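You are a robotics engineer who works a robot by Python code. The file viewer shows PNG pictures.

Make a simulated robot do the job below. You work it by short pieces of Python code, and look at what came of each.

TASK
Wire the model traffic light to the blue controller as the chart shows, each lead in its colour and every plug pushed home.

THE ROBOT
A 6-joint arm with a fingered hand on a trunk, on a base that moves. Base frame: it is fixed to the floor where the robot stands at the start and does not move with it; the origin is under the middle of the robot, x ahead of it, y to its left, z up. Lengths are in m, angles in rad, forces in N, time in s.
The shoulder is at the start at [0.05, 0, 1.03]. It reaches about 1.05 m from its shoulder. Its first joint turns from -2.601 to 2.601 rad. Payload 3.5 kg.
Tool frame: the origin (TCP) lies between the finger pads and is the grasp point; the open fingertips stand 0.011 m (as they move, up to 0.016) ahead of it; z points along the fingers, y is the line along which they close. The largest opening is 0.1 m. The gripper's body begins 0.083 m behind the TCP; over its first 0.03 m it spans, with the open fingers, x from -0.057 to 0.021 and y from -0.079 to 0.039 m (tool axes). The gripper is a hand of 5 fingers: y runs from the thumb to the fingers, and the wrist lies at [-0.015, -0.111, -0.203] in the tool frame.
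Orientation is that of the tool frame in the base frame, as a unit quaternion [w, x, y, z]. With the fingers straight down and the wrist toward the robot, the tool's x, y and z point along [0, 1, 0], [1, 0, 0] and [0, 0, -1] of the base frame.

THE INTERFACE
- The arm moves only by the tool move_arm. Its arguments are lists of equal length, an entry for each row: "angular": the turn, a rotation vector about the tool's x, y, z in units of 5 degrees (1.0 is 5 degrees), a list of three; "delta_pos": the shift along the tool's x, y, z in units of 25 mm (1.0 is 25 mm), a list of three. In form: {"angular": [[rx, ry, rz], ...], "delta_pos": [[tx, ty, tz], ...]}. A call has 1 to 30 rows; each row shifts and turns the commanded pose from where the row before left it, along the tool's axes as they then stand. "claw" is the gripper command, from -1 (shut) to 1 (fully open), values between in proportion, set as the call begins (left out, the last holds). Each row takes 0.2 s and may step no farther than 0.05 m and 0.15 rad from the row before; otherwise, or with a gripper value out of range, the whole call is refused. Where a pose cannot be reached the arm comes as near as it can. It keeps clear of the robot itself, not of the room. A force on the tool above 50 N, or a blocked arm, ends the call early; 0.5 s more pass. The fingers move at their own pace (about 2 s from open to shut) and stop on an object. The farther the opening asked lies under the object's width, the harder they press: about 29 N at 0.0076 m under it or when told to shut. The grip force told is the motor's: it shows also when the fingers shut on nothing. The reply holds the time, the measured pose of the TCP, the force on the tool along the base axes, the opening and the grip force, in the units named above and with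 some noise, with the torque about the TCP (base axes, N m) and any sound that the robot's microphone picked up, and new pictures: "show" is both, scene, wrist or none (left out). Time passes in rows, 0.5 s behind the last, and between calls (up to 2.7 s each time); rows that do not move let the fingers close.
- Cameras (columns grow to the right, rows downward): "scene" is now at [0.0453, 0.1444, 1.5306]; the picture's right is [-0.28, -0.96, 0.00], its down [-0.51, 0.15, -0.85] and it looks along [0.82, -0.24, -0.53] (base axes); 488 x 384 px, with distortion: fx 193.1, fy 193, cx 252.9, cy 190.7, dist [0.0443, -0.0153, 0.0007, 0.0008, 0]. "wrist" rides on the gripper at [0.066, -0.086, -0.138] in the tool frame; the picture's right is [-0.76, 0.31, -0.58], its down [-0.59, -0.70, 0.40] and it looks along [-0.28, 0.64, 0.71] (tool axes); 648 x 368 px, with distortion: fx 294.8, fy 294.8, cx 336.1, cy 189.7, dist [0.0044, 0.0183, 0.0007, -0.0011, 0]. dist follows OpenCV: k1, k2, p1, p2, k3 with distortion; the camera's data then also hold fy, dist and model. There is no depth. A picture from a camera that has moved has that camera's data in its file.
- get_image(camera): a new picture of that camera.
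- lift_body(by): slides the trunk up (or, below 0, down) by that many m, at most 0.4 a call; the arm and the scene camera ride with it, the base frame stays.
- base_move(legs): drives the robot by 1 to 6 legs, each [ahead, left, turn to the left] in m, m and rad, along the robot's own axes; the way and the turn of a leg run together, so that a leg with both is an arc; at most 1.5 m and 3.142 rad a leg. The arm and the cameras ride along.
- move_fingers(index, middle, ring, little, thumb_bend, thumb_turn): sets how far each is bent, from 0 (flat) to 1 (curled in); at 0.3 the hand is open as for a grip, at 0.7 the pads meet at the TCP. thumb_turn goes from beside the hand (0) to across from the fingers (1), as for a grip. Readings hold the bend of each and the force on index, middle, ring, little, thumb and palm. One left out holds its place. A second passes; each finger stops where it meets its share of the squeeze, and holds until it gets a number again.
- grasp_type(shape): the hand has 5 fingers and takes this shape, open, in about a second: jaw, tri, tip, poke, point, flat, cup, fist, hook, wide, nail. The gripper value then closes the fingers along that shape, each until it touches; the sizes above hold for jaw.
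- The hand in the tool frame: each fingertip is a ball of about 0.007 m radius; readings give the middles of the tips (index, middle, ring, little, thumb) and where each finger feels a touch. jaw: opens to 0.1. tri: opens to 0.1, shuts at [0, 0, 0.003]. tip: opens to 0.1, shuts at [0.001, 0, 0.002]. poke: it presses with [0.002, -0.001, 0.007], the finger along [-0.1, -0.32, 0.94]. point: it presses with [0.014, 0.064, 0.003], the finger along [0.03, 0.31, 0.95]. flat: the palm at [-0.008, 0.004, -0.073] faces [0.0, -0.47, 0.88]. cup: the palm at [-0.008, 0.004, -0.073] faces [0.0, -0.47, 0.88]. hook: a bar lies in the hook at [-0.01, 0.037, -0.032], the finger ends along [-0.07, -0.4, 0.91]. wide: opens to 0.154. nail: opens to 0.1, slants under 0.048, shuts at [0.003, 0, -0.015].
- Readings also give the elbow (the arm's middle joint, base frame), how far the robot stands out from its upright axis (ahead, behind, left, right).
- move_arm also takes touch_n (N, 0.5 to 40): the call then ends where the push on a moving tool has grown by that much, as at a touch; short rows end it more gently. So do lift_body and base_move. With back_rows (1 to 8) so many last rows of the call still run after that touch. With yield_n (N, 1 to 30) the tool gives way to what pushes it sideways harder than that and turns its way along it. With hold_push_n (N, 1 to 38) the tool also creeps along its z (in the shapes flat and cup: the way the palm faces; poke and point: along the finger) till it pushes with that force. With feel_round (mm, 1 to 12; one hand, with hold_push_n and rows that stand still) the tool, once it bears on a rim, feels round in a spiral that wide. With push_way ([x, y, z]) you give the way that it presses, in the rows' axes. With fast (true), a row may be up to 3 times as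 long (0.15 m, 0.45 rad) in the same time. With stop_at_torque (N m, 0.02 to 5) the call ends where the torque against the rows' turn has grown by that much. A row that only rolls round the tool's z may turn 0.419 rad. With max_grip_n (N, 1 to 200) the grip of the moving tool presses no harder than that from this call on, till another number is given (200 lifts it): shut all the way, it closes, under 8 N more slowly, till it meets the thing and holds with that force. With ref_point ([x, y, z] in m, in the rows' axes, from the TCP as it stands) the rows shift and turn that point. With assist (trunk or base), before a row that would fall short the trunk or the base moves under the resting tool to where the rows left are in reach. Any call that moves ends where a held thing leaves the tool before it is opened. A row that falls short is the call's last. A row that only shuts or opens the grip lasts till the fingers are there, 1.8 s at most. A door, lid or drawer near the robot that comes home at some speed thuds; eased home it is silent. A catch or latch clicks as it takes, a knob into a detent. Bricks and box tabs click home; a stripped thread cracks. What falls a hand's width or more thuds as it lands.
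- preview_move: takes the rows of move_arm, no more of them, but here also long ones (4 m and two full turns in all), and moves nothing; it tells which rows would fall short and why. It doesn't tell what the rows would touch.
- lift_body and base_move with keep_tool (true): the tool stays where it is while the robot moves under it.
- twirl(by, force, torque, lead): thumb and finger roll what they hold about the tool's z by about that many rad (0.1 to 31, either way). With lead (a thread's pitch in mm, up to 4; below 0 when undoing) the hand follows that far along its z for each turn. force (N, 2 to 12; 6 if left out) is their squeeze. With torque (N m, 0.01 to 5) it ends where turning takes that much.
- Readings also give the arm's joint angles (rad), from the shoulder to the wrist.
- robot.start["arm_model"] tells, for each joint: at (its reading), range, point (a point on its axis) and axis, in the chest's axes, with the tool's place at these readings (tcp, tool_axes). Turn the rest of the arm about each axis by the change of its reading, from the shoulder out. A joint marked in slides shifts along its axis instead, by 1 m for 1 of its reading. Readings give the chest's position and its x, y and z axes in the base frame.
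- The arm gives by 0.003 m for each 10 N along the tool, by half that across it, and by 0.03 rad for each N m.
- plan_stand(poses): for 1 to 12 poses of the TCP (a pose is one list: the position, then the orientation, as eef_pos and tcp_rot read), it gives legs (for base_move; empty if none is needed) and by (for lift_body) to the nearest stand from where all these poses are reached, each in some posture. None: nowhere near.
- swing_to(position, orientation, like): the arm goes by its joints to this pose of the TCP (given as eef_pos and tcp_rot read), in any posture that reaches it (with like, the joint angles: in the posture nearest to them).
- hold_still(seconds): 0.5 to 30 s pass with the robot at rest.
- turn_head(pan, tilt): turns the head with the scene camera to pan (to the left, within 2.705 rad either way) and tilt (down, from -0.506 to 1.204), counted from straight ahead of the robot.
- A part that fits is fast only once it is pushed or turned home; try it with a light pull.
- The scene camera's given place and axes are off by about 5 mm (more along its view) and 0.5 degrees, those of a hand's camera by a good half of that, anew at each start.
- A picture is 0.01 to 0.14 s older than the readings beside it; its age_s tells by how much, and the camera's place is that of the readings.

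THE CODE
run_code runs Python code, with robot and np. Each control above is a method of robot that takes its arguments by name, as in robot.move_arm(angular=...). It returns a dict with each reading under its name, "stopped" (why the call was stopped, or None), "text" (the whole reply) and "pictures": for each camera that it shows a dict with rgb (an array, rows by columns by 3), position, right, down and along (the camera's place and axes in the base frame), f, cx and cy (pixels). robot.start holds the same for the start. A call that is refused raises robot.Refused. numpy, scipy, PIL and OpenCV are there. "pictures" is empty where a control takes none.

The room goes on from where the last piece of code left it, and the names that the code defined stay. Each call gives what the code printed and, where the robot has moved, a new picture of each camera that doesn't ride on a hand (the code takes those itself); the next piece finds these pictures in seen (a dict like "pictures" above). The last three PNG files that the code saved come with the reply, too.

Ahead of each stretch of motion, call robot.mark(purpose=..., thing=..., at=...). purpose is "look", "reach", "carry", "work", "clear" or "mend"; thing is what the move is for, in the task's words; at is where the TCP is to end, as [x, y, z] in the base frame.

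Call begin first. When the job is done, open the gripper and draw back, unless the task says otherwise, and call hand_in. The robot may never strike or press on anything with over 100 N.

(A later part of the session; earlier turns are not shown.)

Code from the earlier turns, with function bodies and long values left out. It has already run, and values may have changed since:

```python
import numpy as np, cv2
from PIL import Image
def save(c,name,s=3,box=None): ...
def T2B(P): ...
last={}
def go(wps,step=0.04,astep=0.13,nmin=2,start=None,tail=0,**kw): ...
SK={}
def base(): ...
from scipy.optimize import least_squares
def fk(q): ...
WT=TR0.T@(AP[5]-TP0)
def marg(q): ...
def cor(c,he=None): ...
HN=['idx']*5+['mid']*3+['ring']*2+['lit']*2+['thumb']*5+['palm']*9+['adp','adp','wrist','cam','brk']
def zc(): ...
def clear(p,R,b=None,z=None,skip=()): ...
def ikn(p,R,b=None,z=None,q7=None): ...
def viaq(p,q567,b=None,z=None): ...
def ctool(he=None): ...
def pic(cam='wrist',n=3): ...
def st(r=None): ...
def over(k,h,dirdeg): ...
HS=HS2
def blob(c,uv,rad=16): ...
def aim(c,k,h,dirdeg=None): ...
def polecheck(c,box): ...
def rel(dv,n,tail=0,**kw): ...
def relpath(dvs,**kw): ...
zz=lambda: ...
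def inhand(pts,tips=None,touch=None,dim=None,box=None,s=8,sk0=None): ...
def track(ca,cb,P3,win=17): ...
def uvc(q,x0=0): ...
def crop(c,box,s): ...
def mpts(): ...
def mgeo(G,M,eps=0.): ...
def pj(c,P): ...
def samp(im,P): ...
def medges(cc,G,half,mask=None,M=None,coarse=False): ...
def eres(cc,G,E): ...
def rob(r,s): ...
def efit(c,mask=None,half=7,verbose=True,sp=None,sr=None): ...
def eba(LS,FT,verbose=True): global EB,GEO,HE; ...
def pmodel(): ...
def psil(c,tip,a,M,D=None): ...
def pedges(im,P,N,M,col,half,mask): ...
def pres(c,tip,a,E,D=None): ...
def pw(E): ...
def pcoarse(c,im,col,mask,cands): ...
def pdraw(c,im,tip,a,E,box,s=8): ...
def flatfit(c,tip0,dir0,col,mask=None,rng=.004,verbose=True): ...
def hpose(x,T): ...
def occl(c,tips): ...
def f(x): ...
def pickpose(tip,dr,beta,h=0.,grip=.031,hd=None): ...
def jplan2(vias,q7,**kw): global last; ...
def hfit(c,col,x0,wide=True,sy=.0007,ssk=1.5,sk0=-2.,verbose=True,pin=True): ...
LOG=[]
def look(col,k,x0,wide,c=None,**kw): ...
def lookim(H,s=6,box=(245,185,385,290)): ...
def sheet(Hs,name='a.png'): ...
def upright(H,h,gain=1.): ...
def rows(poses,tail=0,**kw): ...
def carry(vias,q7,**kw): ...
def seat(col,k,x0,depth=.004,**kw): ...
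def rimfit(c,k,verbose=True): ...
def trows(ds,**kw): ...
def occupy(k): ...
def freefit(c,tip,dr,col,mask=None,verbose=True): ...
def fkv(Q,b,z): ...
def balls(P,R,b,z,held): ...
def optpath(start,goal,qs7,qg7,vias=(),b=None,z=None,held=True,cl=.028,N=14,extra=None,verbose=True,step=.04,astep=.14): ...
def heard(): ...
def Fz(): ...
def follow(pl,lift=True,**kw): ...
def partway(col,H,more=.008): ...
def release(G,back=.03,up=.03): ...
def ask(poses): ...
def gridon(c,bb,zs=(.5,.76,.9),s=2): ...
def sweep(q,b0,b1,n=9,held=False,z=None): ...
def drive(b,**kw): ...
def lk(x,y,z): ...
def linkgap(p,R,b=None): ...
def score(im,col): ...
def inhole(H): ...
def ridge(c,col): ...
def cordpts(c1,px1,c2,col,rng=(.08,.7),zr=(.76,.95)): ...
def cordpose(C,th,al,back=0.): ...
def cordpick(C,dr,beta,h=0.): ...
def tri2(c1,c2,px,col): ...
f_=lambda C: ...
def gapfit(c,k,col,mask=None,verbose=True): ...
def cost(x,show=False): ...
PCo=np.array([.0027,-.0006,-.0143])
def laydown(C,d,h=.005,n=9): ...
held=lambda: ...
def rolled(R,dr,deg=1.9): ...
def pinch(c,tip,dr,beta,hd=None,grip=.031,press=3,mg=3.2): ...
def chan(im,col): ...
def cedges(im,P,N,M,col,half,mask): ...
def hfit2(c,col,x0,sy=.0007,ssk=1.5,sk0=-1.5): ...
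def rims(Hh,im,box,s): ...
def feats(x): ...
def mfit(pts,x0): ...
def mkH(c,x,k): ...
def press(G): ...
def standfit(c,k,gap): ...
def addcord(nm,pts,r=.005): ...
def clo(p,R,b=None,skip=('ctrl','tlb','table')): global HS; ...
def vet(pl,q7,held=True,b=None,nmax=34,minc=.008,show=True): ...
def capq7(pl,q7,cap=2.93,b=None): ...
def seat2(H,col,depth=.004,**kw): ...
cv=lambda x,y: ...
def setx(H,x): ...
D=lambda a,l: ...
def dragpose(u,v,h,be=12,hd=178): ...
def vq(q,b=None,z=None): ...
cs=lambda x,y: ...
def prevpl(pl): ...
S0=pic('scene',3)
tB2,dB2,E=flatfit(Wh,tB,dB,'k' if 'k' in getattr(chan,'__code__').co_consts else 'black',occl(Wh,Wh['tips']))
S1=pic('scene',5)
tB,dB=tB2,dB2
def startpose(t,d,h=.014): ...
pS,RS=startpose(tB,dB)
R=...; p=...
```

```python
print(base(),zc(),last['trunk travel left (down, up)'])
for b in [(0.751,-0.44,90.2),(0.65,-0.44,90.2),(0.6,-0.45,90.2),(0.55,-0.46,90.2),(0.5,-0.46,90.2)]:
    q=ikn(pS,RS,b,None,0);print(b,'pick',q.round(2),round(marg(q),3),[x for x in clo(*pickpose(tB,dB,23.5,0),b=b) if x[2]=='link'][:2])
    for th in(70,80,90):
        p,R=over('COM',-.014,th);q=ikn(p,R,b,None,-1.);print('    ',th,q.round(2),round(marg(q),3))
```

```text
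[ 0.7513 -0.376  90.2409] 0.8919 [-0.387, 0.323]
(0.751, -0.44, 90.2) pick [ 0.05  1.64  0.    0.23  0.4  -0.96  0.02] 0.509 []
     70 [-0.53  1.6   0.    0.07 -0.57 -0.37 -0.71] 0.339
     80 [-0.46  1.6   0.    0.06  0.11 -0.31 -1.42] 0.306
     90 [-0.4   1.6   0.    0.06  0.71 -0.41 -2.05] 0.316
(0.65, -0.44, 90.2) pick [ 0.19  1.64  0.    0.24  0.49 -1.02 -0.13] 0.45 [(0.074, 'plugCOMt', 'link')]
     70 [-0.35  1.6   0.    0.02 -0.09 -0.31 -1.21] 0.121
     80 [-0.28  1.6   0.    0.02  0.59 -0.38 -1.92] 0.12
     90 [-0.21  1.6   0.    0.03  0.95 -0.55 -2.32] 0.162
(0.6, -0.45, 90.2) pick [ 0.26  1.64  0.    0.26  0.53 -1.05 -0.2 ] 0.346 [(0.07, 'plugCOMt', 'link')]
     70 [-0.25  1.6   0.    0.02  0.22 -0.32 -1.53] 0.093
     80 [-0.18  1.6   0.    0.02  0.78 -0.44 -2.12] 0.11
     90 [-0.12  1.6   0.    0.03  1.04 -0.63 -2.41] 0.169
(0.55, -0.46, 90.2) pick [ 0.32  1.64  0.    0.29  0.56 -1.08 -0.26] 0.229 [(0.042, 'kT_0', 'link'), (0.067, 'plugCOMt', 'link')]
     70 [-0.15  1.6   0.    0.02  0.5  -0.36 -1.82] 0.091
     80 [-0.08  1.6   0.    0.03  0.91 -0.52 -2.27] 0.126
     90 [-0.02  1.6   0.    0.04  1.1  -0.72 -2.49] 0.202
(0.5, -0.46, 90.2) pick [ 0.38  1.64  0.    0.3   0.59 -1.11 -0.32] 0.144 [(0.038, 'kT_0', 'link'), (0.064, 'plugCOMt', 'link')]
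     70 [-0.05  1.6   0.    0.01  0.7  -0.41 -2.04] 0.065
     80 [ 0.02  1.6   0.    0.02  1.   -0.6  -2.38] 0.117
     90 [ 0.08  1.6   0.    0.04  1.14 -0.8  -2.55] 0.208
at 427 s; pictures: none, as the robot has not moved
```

```python
bN=np.array([0.57,-0.47,90.2]);TH_=84
print(ikn(pS,RS,bN,None,0).round(2),ikn(*over('COM',.016,TH_),bN,None,-2.2).round(2))
def planB(b,t,d,verbose=2):
    pS,RS=startpose(t,d)
    v1=viaq([0.675,0.44,0.95],[0.5,-1.15,-0.4],b);v2=viaq([0.52,0.41,0.975],[0.7,-1.1,-1.2],b)
    return optpath((pS,RS),over('COM',.016,TH_),-.2,-2.3,vias=[v1,v2],b=b,astep=.165,step=.045,verbose=verbose)
plA=planB(bN,tB,dB);print(vet(plA,-.2,b=bN))
```

```text
[ 0.29  1.64  0.    0.29  0.55 -1.07 -0.23] [-0.09  1.66  0.    0.04  0.9  -0.6  -2.25]
opt rows 19 margin 0.06 clear [('table', 0.013, 0), ('ctrl', 0.014, 19), ('tlb', 0.048, 0), ('pole', 0.042, 0), ('head', 0.029, 0), ('plug4', 0.03, 19), ('r4_0', 0.024, 19), ('r4_1', 0.02, 18), ('r4_2', 0.03, 19), ('r4_3', 0.056, 18), ('rR_1', 0.05, 16), ('rR_2', 0.027, 17), ('rR_3', 0.032, 18), ('yA_2', 0.051, 15), ('yA_3', 0.045, 18), ('gG_3', 0.025, 19), ('gloop', 0.019, 19), ('g3_0', 0.057, 19), ('g3_1', 0.03, 18), ('g3_2', -0.008, 19), ('g3_3', -0.014, 19), ('kT_0', 0.049, 0), ('kT_1', 0.027, 0), ('kT_2', -0.016, 0), ('kT_3', -0.003, 0)]
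   [0.667 0.437 0.781] [-1.    0.01  0.02] [0.79 0.32 0.94] [ 0.29  1.64  0.29  0.55 -1.07 -0.23]
   [0.668 0.439 0.844] [-0.99 -0.15 -0.04] [0.8  0.33 1.01] [ 0.3   1.72  0.31  0.6  -1.16 -0.4 ]
   [0.662 0.428 0.927] [-0.93 -0.32 -0.18] [0.79 0.32 1.09] [ 0.29  1.82  0.32  0.64 -1.23 -0.6 ]
   [0.624 0.429 0.983] [-0.81 -0.43 -0.41] [0.74 0.32 1.15] [ 0.23  1.9   0.32  0.62 -1.22 -0.81]
   [0.567 0.415 0.991] [-0.59 -0.51 -0.62] [0.67 0.3  1.17] [ 0.14  1.94  0.3   0.52 -1.22 -1.02]
   [0.514 0.369 0.972] [-0.33 -0.54 -0.77] [0.6  0.26 1.16] [ 0.05  1.95  0.25  0.49 -1.21 -1.27]
   [0.484 0.339 0.938] [-0.27 -0.31 -0.91] [0.58 0.19 1.09] [ 0.02  1.88  0.16  0.63 -0.93 -1.55]
   [0.457 0.312 0.92 ] [-0.29 -0.04 -0.96] [0.56 0.12 1.02] [-0.02  1.8   0.08  0.91 -0.64 -1.92]
   [0.44  0.294 0.906] [-0.25  0.13 -0.96] [0.54 0.09 0.97] [-0.05  1.73  0.04  1.19 -0.52 -2.31]
   [0.425 0.283 0.837] [-0.06  0.04 -1.  ] [0.52 0.1  0.94] [-0.09  1.66  0.04  1.   -0.57 -2.3 ]
vet True rows 19 margin 0.06 jump 0.2 bad []
True
at 427 s; pictures: none, as the robot has not moved
```

```python
robot.mark(purpose='reach',thing='free plug of the black lead',at=T2B(pickpose(tB,dB,23.5,.014)[0]).tolist())
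r=drive(bN,keep_tool=True)
assert not r['stopped']
p,R=pickpose(tB,dB,23.5,.014);print(clo(p,R)[:4],ikn(p,R,base(),None,-.2).round(2))
r=go([(p,R)],step=.022,astep=.08,tail=1);st()
Wa=cor(pic(n=3));save(Wa,'wa.png',2)
tB3,dB3,E=flatfit(Wa,tB,dB,'black',occl(Wa,Wa['tips']))
S1=pic('scene',4);save(S1,'s1.png',2)
```

```text
stop None t 431.8 p [0.6986 0.4363 0.8502] rd [0.  0.2 0.8] F [-1.2  0.2  0.7] w 0.0221 gf 0.1 ff [0.1, 0.0, 0.0, 0.0, 0.0, 0.0] q [0.281, 1.752, 0.0, 0.3, 0.49, -1.18, -0.129]
base [ 0.5739 -0.4735 90.069 ] 0.8917
[(-0.014, 'kT_2', 'adp'), (0.001, 'kT_3', 'adp'), (0.029, 'head', 'cam'), (0.032, 'kT_1', 'cam')] [ 0.28  1.64  0.    0.3   0.53 -1.09 -0.2 ]
stop None t 433.2 p [0.6962 0.4356 0.7698] rd [ 1.7 -0.2 -0.7] F [0.3 0.7 0.3] w 0.0221 gf 0.0 ff [0.1, 0.0, 0.0, 0.1, 0.1, 0.0] q [0.281, 1.648, 0.0, 0.291, 0.522, -1.1, -0.199]
flat tip [0.6675 0.4387 0.7666] dir 177.2 n [31 10  3  0  0] mean res [0.05, -0.04, -0.26, None, None]
at 433 s; pictures: scene, wa.png, s1.png
```

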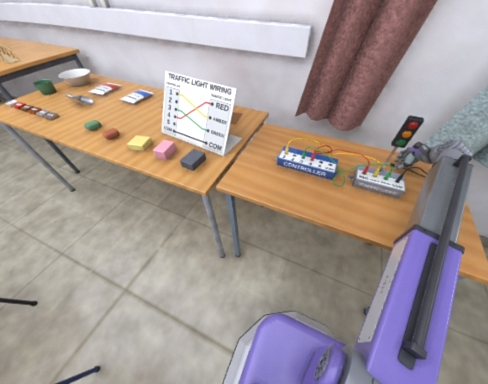

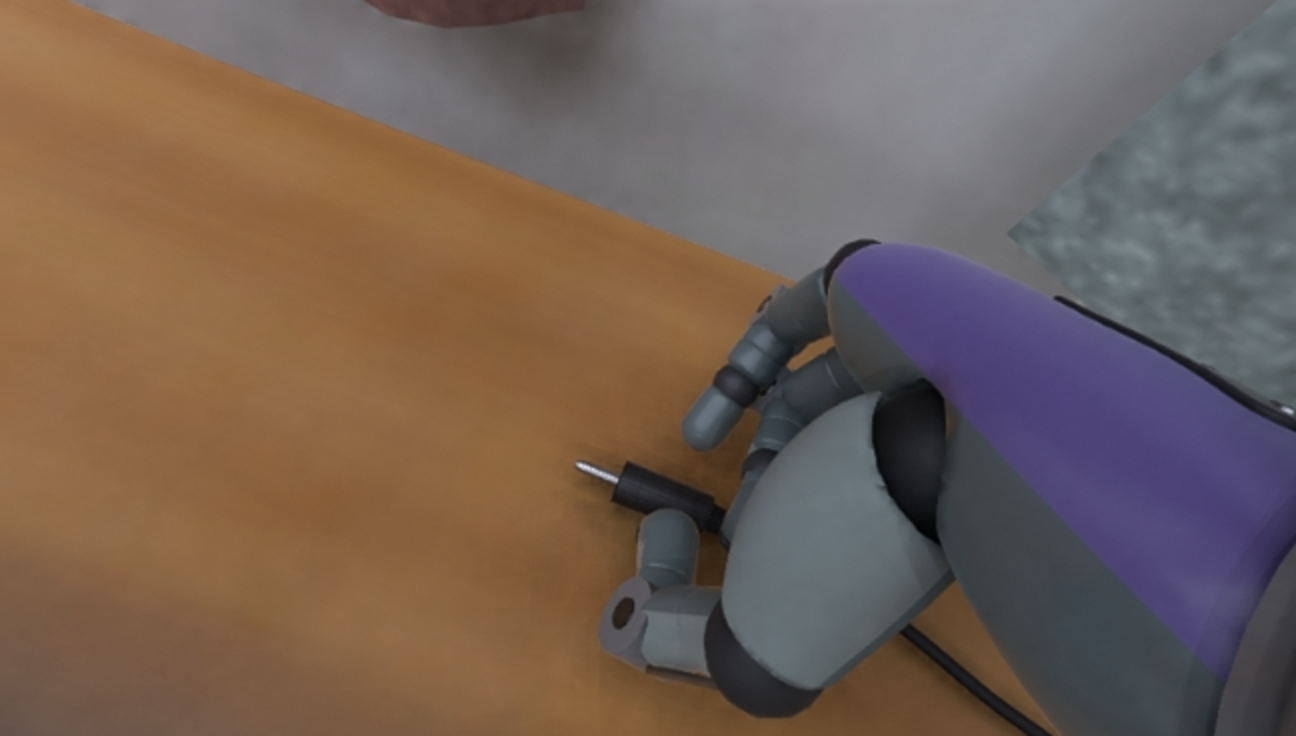

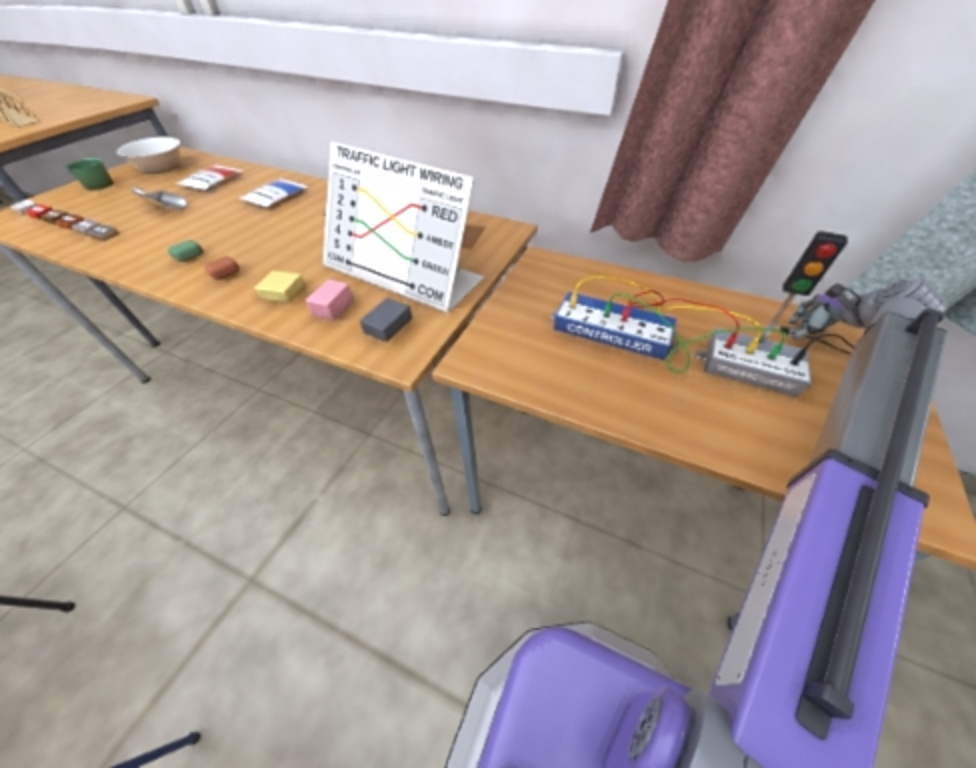

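```python
tB,dB=tB3,dB3
plA=planB(base(),tB,dB,1);print(vet(plA,-.2,nmax=24));prevpl(plA)
print(LOG[-3]['x'],LOG[-2]['x'])
```

```text
opt rows 19 margin 0.06 clear [('table', 0.013, 0), ('ctrl', 0.014, 19), ('tlb', 0.048, 0), ('pole', 0.041, 0), ('head', 0.028, 0), ('plug4', 0.03, 19), ('r4_0', 0.024, 19), ('r4_1', 0.02, 18), ('r4_2', 0.03, 19), ('r4_3', 0.056, 18), ('rR_1', 0.05, 17), ('rR_2', 0.026, 17), ('rR_3', 0.032, 18), ('yA_2', 0.053, 17), ('yA_3', 0.045, 18), ('gG_3', 0.025, 19), ('gloop', 0.019, 19), ('g3_0', 0.057, 19), ('g3_1', 0.03, 18), ('g3_2', -0.008, 19), ('g3_3', -0.014, 19), ('kT_0', 0.049, 0), ('kT_1', 0.028, 0), ('kT_2', -0.017, 0), ('kT_3', -0.002, 0)]
vet True rows 19 margin 0.06 jump 0.2 bad []
True
every row is in reach
fingertips at the last pose, as now bent (base frame): [[1.225, -0.196, 0.854], [1.234, -0.228, 0.871], [1.234, -0.234, 0.887], [1.232, -0.237, 0.899], [1.247, -0.227, 0.854]]
[ 0.0309  0.0058  0.0019 73.5702  0.854 ] [ 0.0313  0.005   0.0022 73.6055  1.4538]
at 433 s; pictures: scene
```

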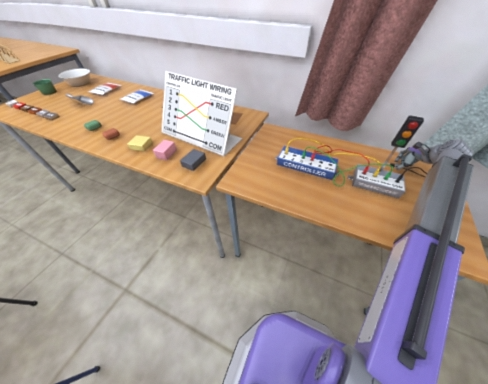

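```python
assert vet(plA,-.2,nmax=24,show=False)
robot.mark(purpose='reach',thing='free plug of the black lead',at=T2B(pickpose(tB,dB,23.5,0)[0]).tolist())
okp=pinch(Wa,tB,dB,23.5,mg=3.5,press=3)
if okp:
    robot.mark(purpose='carry',thing='black plug to the controller socket COM',at=T2B(plA[0][-1]).tolist())
    r=follow(plA,fast=True);st()
    if held():
        H=look('black','COM',[.031,.004,.0008,70,-1],True,sk0=-1)
        Image.fromarray(rims(H,H['im'],np.array([240,180,400,300]),7)).save('r.png');save(H['c'],'w.png',2)
    else: save(pic(n=1),'w.png',2)
```

```text
stop None t 434.4 p [0.6966 0.4378 0.7544] rd [-1.4 -1.3  0.7] F [-0.7 -1.   3.2] w 0.0222 gf 0.2 ff [0.0, 0.1, 0.1, 0.0, 2.3, 0.0] q [0.283, 1.621, 0.0, 0.288, 0.56, -1.052, -0.244]
stop None t 434.7 p [0.6966 0.4378 0.7543] rd [-1.3 -1.3  0.7] F [ 0.1 -0.6  2.3] w 0.0222 gf 0.1 ff [0.1, 0.0, 0.0, 0.1, 2.5, 0.0] q [0.283, 1.621, 0.0, 0.288, 0.559, -1.054, -0.243]
stop None t 436.3 p [0.695  0.4388 0.7534] rd [ 1.1 -0.5  0.1] F [-0.6 -0.4  2.3] w 0.0084 gf 3.4 ff [3.4, 0.1, 0.0, 0.0, 4.6, 0.0] q [0.283, 1.621, 0.0, 0.288, 0.559, -1.052, -0.244]
stop None t 441.1 p [0.4282 0.293  0.8515] rd [ 0.3 -0.4  0.2] F [ 0.4 -0.2  0. ] w 0.0061 gf 3.2 ff [2.9, 0.0, 0.1, 0.0, 3.0, 0.0] q [-0.099, 1.658, 0.0, 0.042, 0.894, -0.588, -2.244]
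hfit tip [30.2  4.4  1.1] grip,out,side [29.9  7.8  3.2] al,sk [72.9  4.2] n [20 10  5  4  3] res [-0.01, 0.14, 0.11, -0.31, -0.85] inl 0.83
efit n 188 inl 0.98 med 0.09 tcp shift [-0.7  0.2  0.6] rot [0.6 0.2 0.6]
  t 441.1 tip-socket [-6.5  3.  18.7] axis [-0.119 -0.069 -0.991] tilt 7.9 ok True w 0.0061 ff [2.9, 0.0, 0.1, 0.0, 3.0, 0.0] F [ 0.4 -0.2  0. ] stop None []
at 441 s; pictures: scene, r.png, w.png
```

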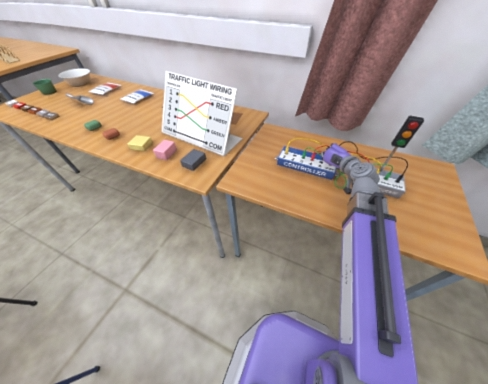

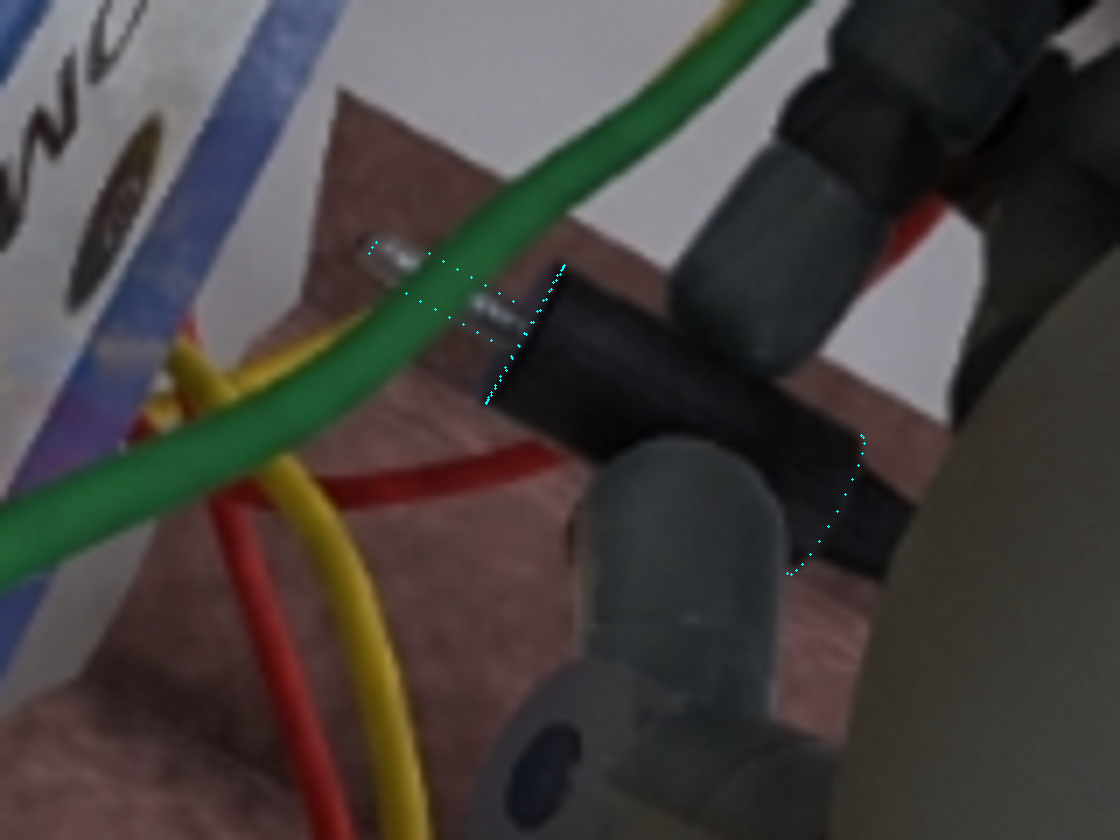

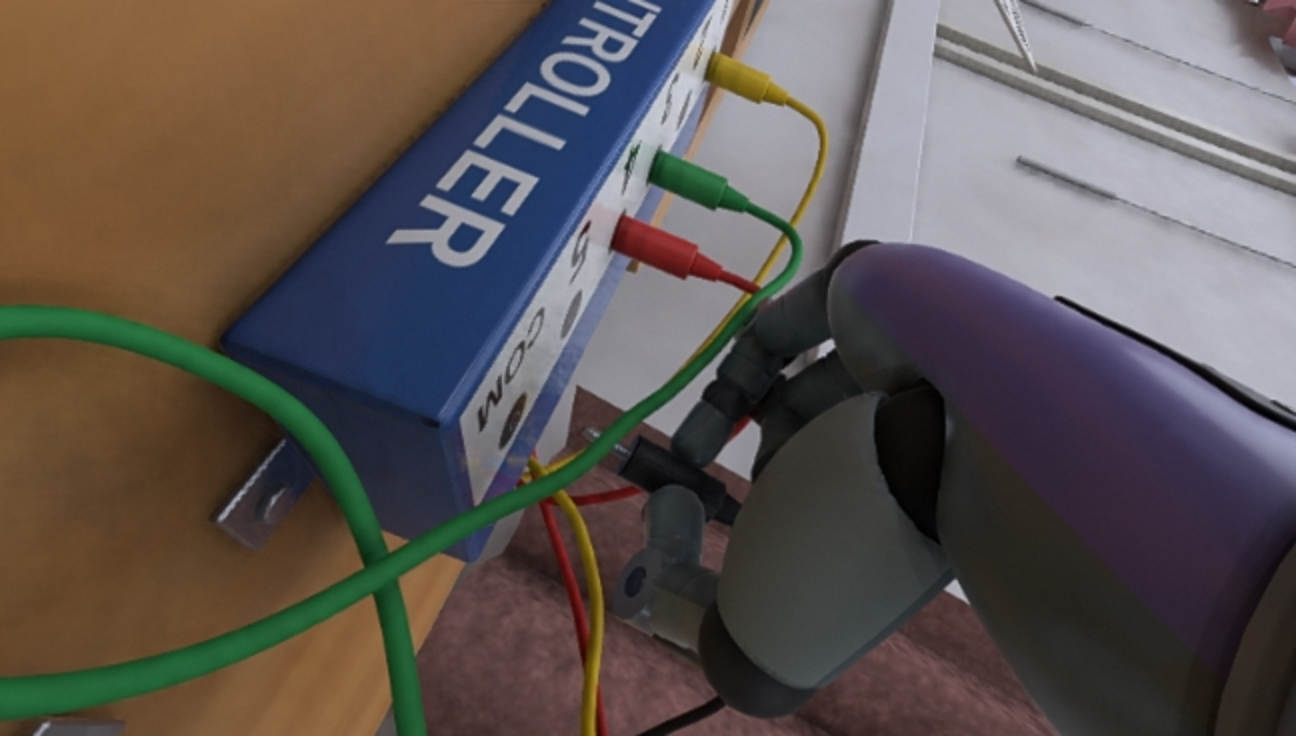

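```python
for h in LOG:
    T_=np.array(h['c']['tips']);print(h['k'],'gap' in h,(h['x'][:3]*1000).round(1),h['x'][3:].round(1),'tipdist',round(np.linalg.norm(T_[0]-T_[4])*1000,1),(h['off']*1000).round(1) if 'off' in h else round(h['gap']*1000,1),round(h.get('tilt',0),1))
print(np.array(H['c']['tips'])*1000)
```

```text
4 False [32.4  3.3  1.3] [70. -2.] tipdist 21.6 [ 0.7 -0.4 17.1] 3.5
4 False [32.4  3.5  1.4] [70.3 -2.1] tipdist 21.6 [ 0.1 -0.6  5. ] 0.6
4 False [32.1  3.9  0.6] [69.1 -1.4] tipdist 22.9 [-0.   0.5 -3.1] 0.9
4 False [57.5 12.   3.2] [65.8 -1.9] tipdist 19.8 [  6.8   4.5 -39.6] 3.3
RED False [27.7  5.   1.2] [68.  -1.2] tipdist 21.7 [-0.3  5.1 21.6] 1.0
RED False [27.6  5.3  1.3] [68.5 -1.1] tipdist 21.7 [-0.7  0.2  3.7] 0.8
RED False [27.3  5.3  1.2] [67.7 -2.1] tipdist 21.7 [ 0.3  0.1 -3.6] 0.5
RED True [36.3  0.3 -0. ] [70.6 -1.8] tipdist 38.6 5.1 0
AMB False [30.8  4.2  0.6] [70.7 -1.1] tipdist 22.5 [ 1.9  1.4 19.4] 2.6
AMB False [30.8  4.5  0.8] [70.7 -1. ] tipdist 22.5 [-0.2  0.1  4.1] 0.3
AMB False [30.6  4.4  1.1] [68.7 -1. ] tipdist 23.0 [ 0.   0.9 -3.3] 1.7
AMB True [35.8  0.1  0.2] [73.  -2.7] tipdist 38.8 5.5 0
1 False [31.5  4.2  1.3] [74.4  1.9] tipdist 22.0 [-2.   1.1 18. ] 7.4
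1 False [29.9  3.   0.1] [80.8  1.2] tipdist 22.0 [-3.6 -3.7  5.5] 6.7
1 True [35.1 -1.  -0.2] [103.1 -14.2] tipdist 37.3 5.5 0
GRN False [30.6  2.9 -0.4] [68.  -2.1] tipdist 23.1 [ 133.5 -104.4  -33.7] 92.3
GRN False [30.2  6.7  2.1] [73.7 -2.7] tipdist 20.9 [ 0.6  3.7 19.6] 4.8
GRN False [30.7  5.8  1.5] [71.7 -1.3] tipdist 20.9 [-0.3 -0.4  5.1] 2.2
GRN False [30.6  6.   2. ] [70.  -0.1] tipdist 21.8 [-0.5 -2.6 -4.4] 3.5
GRN True [36.   0.9  1.4] [72.5 -1.3] tipdist 38.1 5.7 0
3 False [29.8  5.7  1.9] [75.6  0.1] tipdist 23.0 [-1.3 -2.  19. ] 7.9
3 False [29.6  6.2  2.4] [76.9  0.1] tipdist 23.0 [-0.1  1.5  5.2] 3.0
3 False [29.4  5.   2.2] [72.5  0.1] tipdist 21.7 [ 0.   3.3 -3.8] 1.7
3 True [35.6  0.6  1. ] [72.1  1.5] tipdist 38.3 6.0 0
COMt False [31.3  4.6  1.9] [72.7  0.7] tipdist 22.8 [-2.6 -0.6 17.5] 5.2
COMt False [30.9  5.8  1.9] [73.6  0.9] tipdist 22.0 [0.4 0.1 3.9] 1.9
COMt False [31.3  5.   2.2] [73.6  1.5] tipdist 22.9 [-0.8  1.  -3.6] 2.2
COMt True [36.8  0.1  1.1] [73.5  0.9] tipdist 36.9 5.8 0
COM False [29.9  7.8  3.2] [72.9  4.2] tipdist 21.7 [-6.5  3.  18.7] 7.9
[[  4.3   9.8 -15.2]
 [ -8.3 -15.1 -41.6]
 [-22.7 -18.8 -49.2]
 [-32.4 -16.7 -56.1]
 [  4.1 -11.9 -14.9]]
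at 441 s; pictures: none, as the robot has not moved
```

```python
c0=H['c'];H1=hfit(c0,'black',[.03,.006,.002,73,2],False,sy=.00025,sk0=0.,ssk=1.)
H=setx(H,H1['x']);print((H['off']*1000).round(1),H['A'].round(3),H['tilt'])
assert .0035<H['x'][1]<.0075 and H['tilt']<10
p,R=upright(H,.004,.85);q=ikn(p,R,base(),None,-2.2);print(q.round(2),marg(q),clear(p,R)[:6]);assert marg(q)>.03
robot.mark(purpose='carry',thing='black plug into the controller socket COM',at=T2B(p).tolist())
go([(p+[0,0,.005],R),(p,R)],start=(H['p'],H['R']),step=.007,astep=.08);st()
H=look('black','COM',H['x'],False,sy=.0003,sk0=0.,ssk=1.)
Image.fromarray(rims(H,H['im'],np.array([240,180,400,300]),7)).save('r.png')
```

```text
hfit tip [31.5  1.4 -3.5] grip,out,side [29.3  4.9  1.3] al,sk [76.5  2.2] n [20 10  6  4  3] res [0.11, 0.13, 1.93, -0.11, -0.72] inl 0.63
[-4.2 -2.1 19.1] [-0.092 -0.135 -0.987] 9.410501099610828
[-0.11  1.6   0.    0.04  1.01 -0.49 -2.49] 0.17826244941303415 [(-0.019, 'g3_3', 'mid'), (-0.006, 'g3_2', 'ring'), (0.007, 'gloop', 'thumb'), (0.024, 'plug4', 'idx'), (0.025, 'r4_0', 'idx'), (0.026, 'ctrl', 'idx')]
stop None t 442.4 p [0.4299 0.2928 0.8394] rd [ 0.9 -1.5 -1.2] F [ 0.8 -0.   0.2] w 0.006 gf 3.2 ff [2.9, 0.1, 0.0, 0.0, 3.0, 0.0] q [-0.11, 1.6, 0.0, 0.031, 1.021, -0.49, -2.498]
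hfit tip [31.3  2.  -1.1] grip,out,side [30.2  4.9  1.9] al,sk [72.   2.3] n [18  7  5  6  2] res [0.23, 0.11, 1.16, 0.52, 0.48] inl 0.66
efit n 138 inl 0.81 med 0.14 tcp shift [ 0.3  0.6 -0.6] rot [-0.7 -1.8 -2.2]
  t 442.4 tip-socket [0.6 3.8 3.5] axis [-0.005  0.055 -0.998] tilt 3.2 ok True w 0.006 ff [2.9, 0.1, 0.0, 0.0, 3.0, 0.0] F [ 0.8 -0.   0.2] stop None []
at 442 s; pictures: scene, r.png
```

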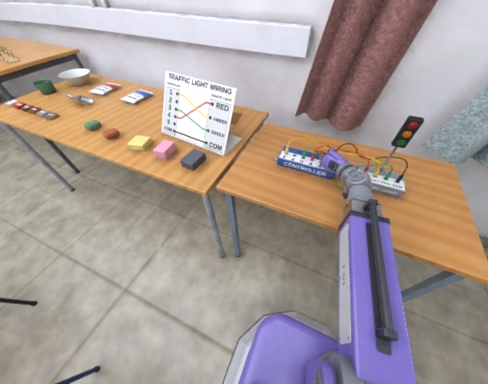

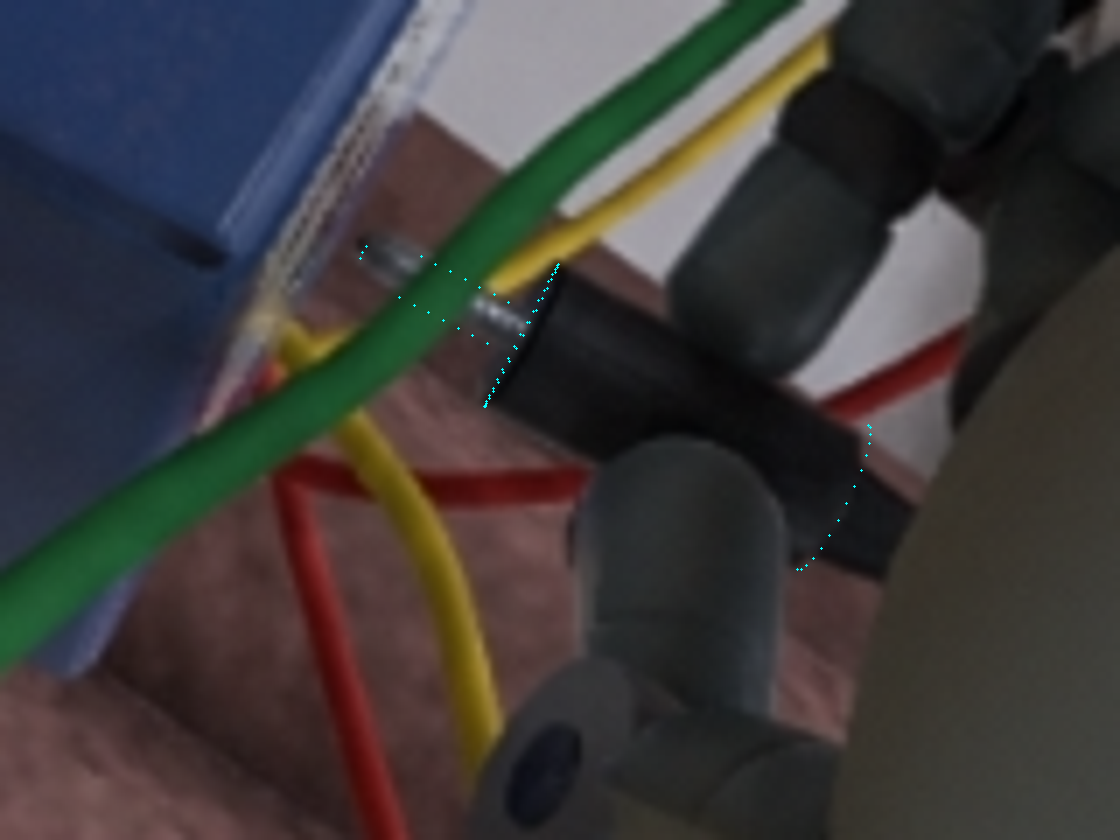

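```python
outs=[]
x00=np.array([.0299,.0078,.0032,72.9,4.2])
for cc_ in(c0,H['c']):
    for sy_ in(.0007,.003):
        h_=hfit(cc_,'black',x00,False,sy=sy_,sk0=2.,ssk=3.)
    outs.append(h_)
    print(np.array(cc_['tips'])[[0,4]]*1000)
Hn=setx(H,outs[1]['x']);print((Hn['off']*1000).round(1),Hn['A'].round(3),Hn['tilt'])
T0=H['p']+H['R']@outs[0]['tip'];print('first-picture pose ->',((T0-SK['COM'])*1000).round(1),(H['R']@outs[0]['a']).round(3))
def bright(im): return (255*(im/255.)**.6).astype(np.uint8)
Image.fromarray(rims(outs[0],bright(c0['rgb']),np.array([280,200,380,275]),12)).save('r0.png')
Image.fromarray(rims(outs[1],bright(H['im']),np.array([280,200,380,275]),12)).save('r1.png')
save(H['c'],'w.png',2)
```

```text
hfit tip [30.3  4.4  1.1] grip,out,side [30.1  7.5  3. ] al,sk [72.4  4.7] n [20 10  5  4  3] res [-0.01, 0.11, 0.1, -0.31, -0.71] inl 0.86
hfit tip [30.3  4.5  1.2] grip,out,side [30.1  7.6  3.1] al,sk [72.4  4.7] n [20 10  5  4  3] res [-0.01, 0.1, 0.04, -0.32, -0.71] inl 0.86
[[  4.3   9.8 -15.2]
 [  4.1 -11.9 -14.9]]
hfit tip [30.4  3.9  1.2] grip,out,side [30.2  7.2  3.2] al,sk [71.6  3.4] n [19  6  5  3  3] res [0.03, 0.11, 0.25, -0.14, -0.24] inl 0.89
hfit tip [30.3  4.   1.6] grip,out,side [30.2  7.4  3.4] al,sk [71.4  3.1] n [19  6  5  3  3] res [0.03, 0.08, 0.2, -0.21, -0.36] inl 0.89
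[[  4.3   9.8 -15.2]
 [  4.1 -11.9 -14.9]]
[-1.1  6.9  3.8] [-0.019  0.068 -0.998] 4.027301618593167
first-picture pose -> [-1.6  6.6  3.9] [-0.048  0.055 -0.997]
at 442 s; pictures: r0.png, r1.png, w.png
```

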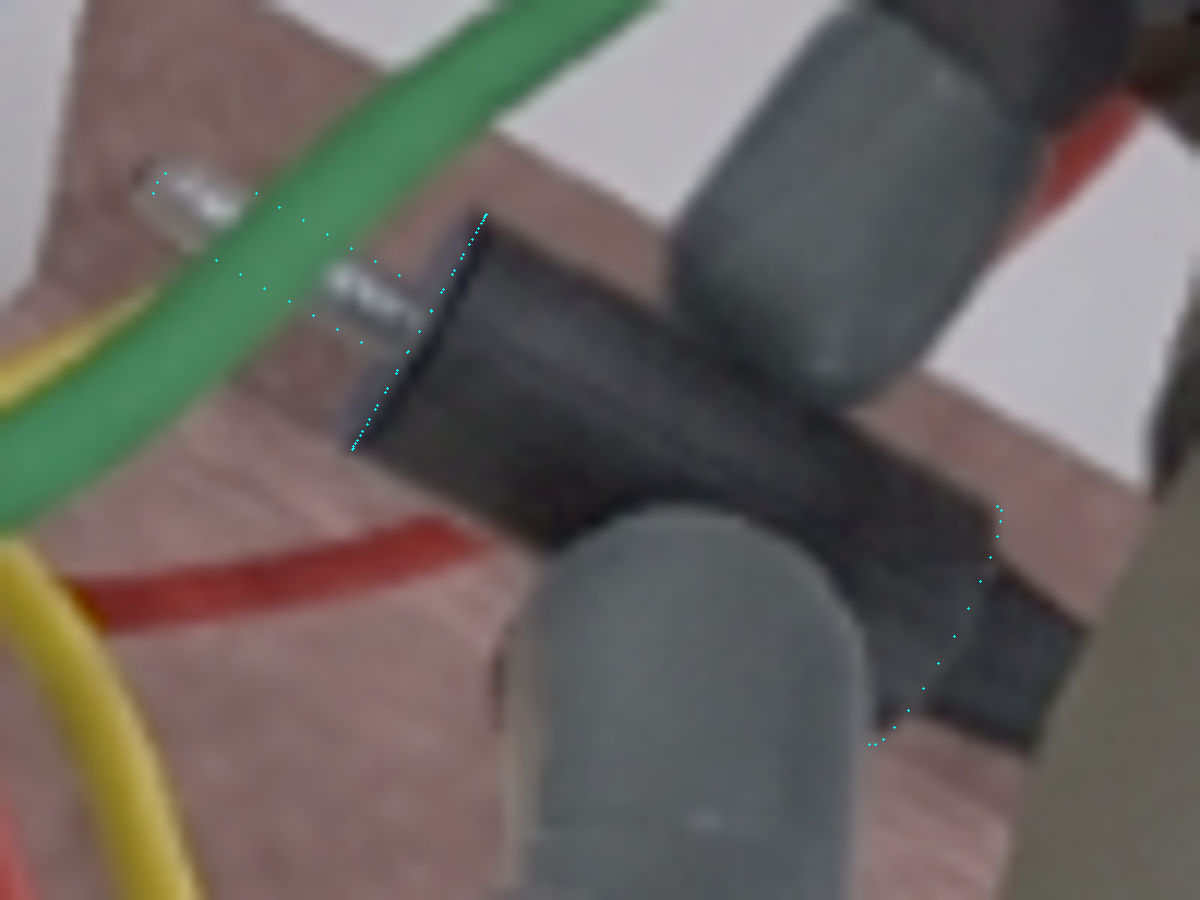

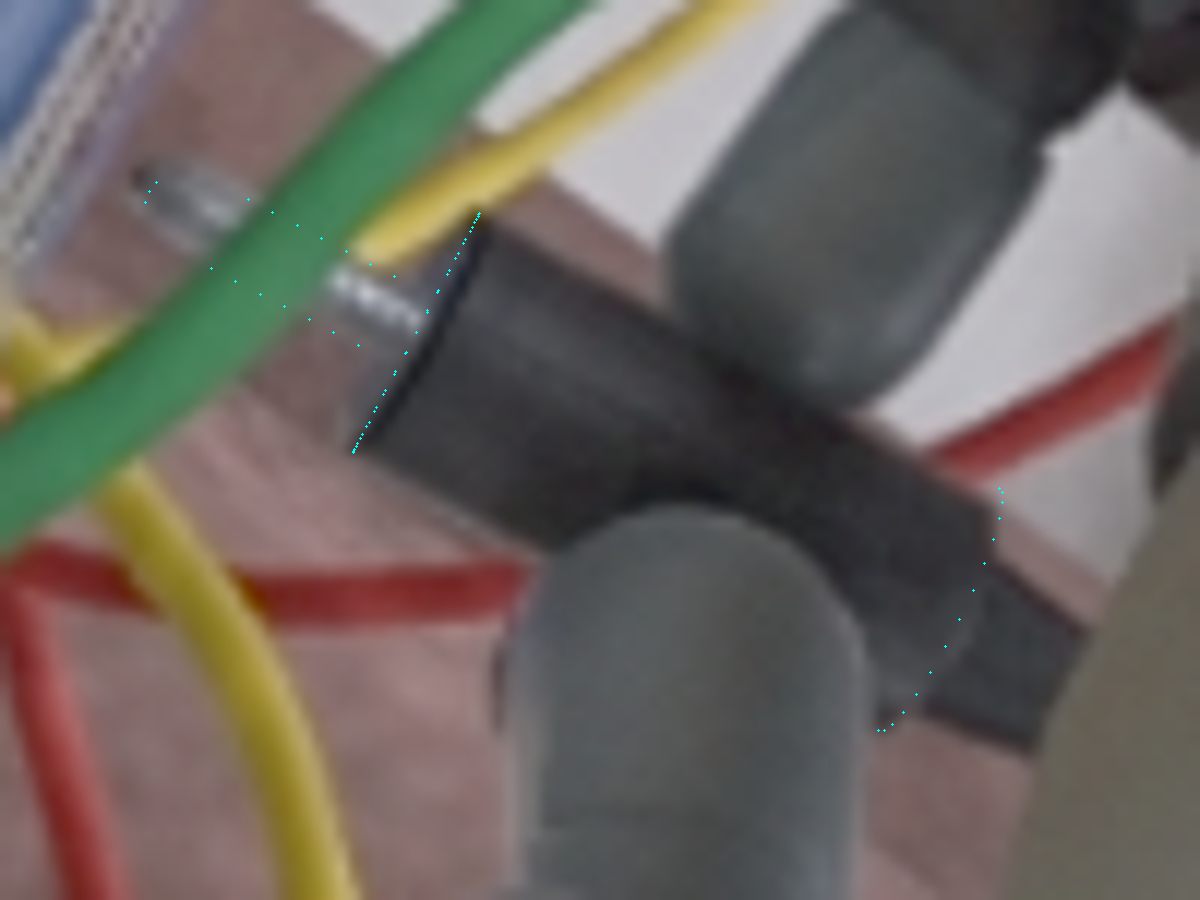

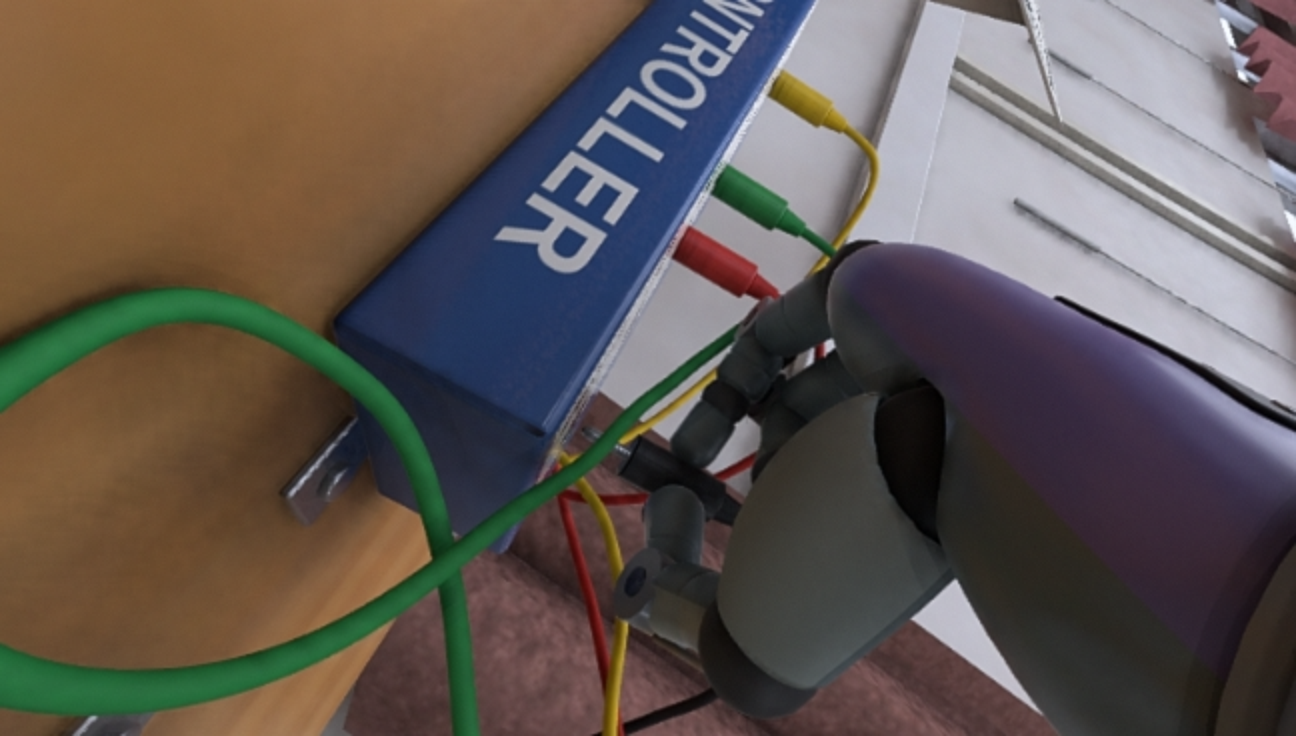

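```python
def br2(im): return (255*np.clip(im/130.,0,1)**.75).astype(np.uint8)
for nm,im in(('r0.png',c0['rgb']),('r1.png',H['im'])):
    o=crop(dict(rgb=br2(im)),(285,205,375,270),14)
    for x_ in range(0,o.shape[1],100):
        for y_ in range(0,o.shape[0],100): cv2.drawMarker(o,(x_,y_),(255,255,0),cv2.MARKER_CROSS,6,1)
    Image.fromarray(o).save(nm)
```

```text
at 442 s; pictures: r0.png, r1.png
```

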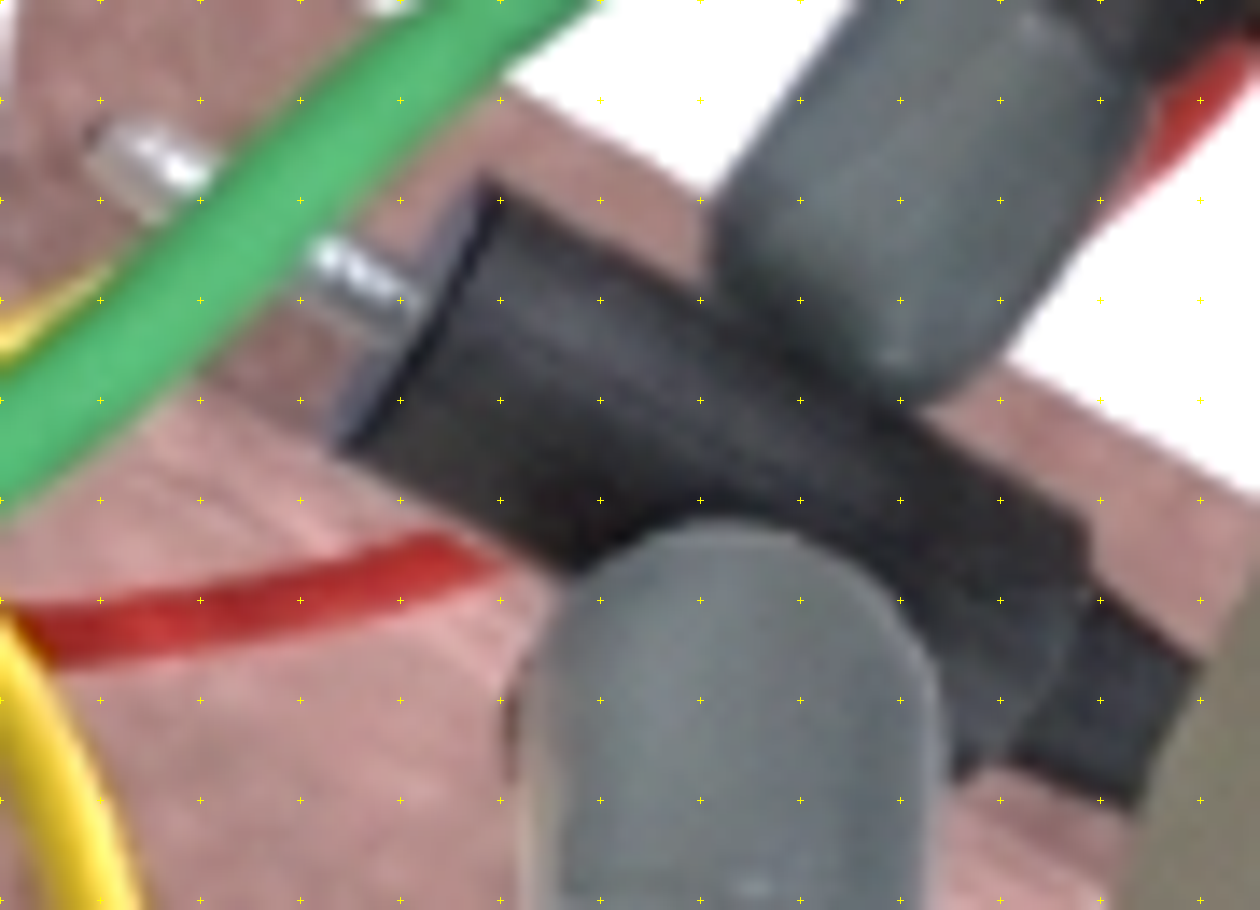

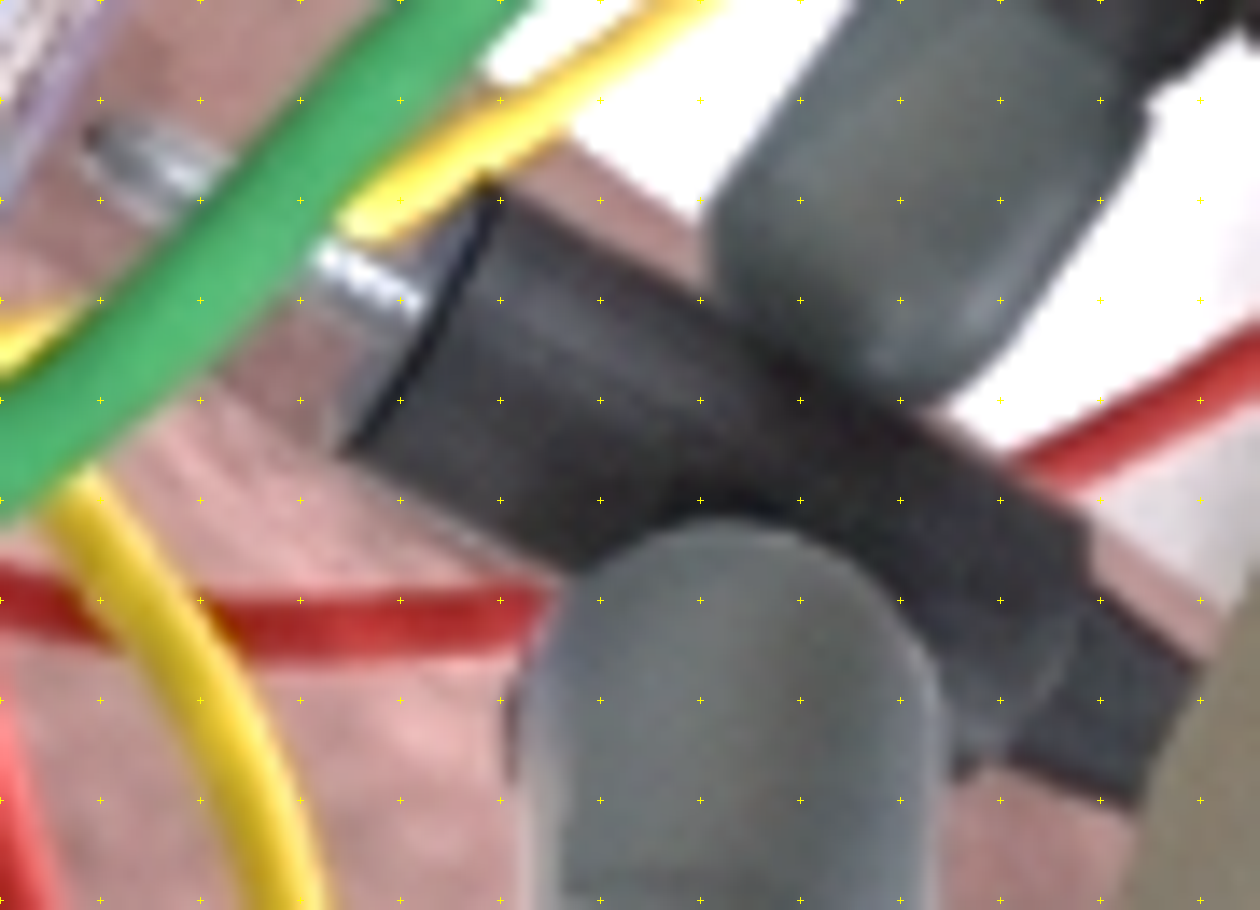

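```python
cv=lambda x,y:np.array([285+x/14-.5,205+y/14-.5]);T=np.array(H['c']['tips']);ct=ctool()
print(((feats(x00)-[285,205]+.5)*14).round())
pts=[(88,135),(483,174),(333,452),(428,324),(385,300),(1085,521),(950,788),(1052,676)]
F0=(feats(x00)-[285,205]+.5)*14
if F0[1,1]>F0[2,1]: pts=[pts[i] for i in(0,2,1,3,4,6,5,7)]
O_=np.array([cv(*p_) for p_ in pts])
for sy_ in(.0005,.005):
    s=least_squares(lambda x:np.r_[((feats(x)-O_)/np.array([.5,.4,.4,.3,.3,.5,.5,.5])[:,None]).ravel(),(x[2]-.0002-.3*(x[1]-.002))/sy_],x00,x_scale=[.001,.001,.001,1,1]);x=s.x
    Hn=setx(H,x);print((Hn['tip']*1000).round(1),(x[:3]*1000).round(1),x[3:].round(1),(feats(x)-O_).round(1).tolist());print('  ',(Hn['off']*1000).round(1),Hn['A'].round(3),Hn['tilt'])
    Image.fromarray(rims(Hn,br2(H['im']),np.array([285,205,375,270]),14)).save('r%d.png'%(sy_>.001))
    if sy_<.001: Hm=Hn
```

```text
[[ 115.  146.]
 [ 499.  183.]
 [ 343.  457.]
 [ 423.  320.]
 [ 420.  318.]
 [1094.  521.]
 [ 946.  798.]
 [1046.  673.]]
[33.  -0.1 -5.2] [30.2  4.2  1. ] [79.  -0.1] [[-0.0, -0.1], [0.3, -0.2], [-0.4, 0.3], [-0.0, 0.0], [0.2, 0.1], [0.2, -0.8], [-0.9, 0.4], [0.3, -0.0]]
   [ 2.1 -0.8  3. ] [ 0.019 -0.071 -0.997] 4.232330415476269
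[33.   0.  -5.1] [30.2  4.3  1.1] [79. -0.] [[-0.0, -0.1], [0.3, -0.2], [-0.4, 0.3], [-0.0, 0.0], [0.3, 0.2], [0.1, -0.8], [-0.9, 0.3], [0.3, -0.1]]
   [ 2.  -0.7  3. ] [ 0.019 -0.071 -0.997] 4.192999857487553
at 442 s; pictures: r0.png, r1.png
```

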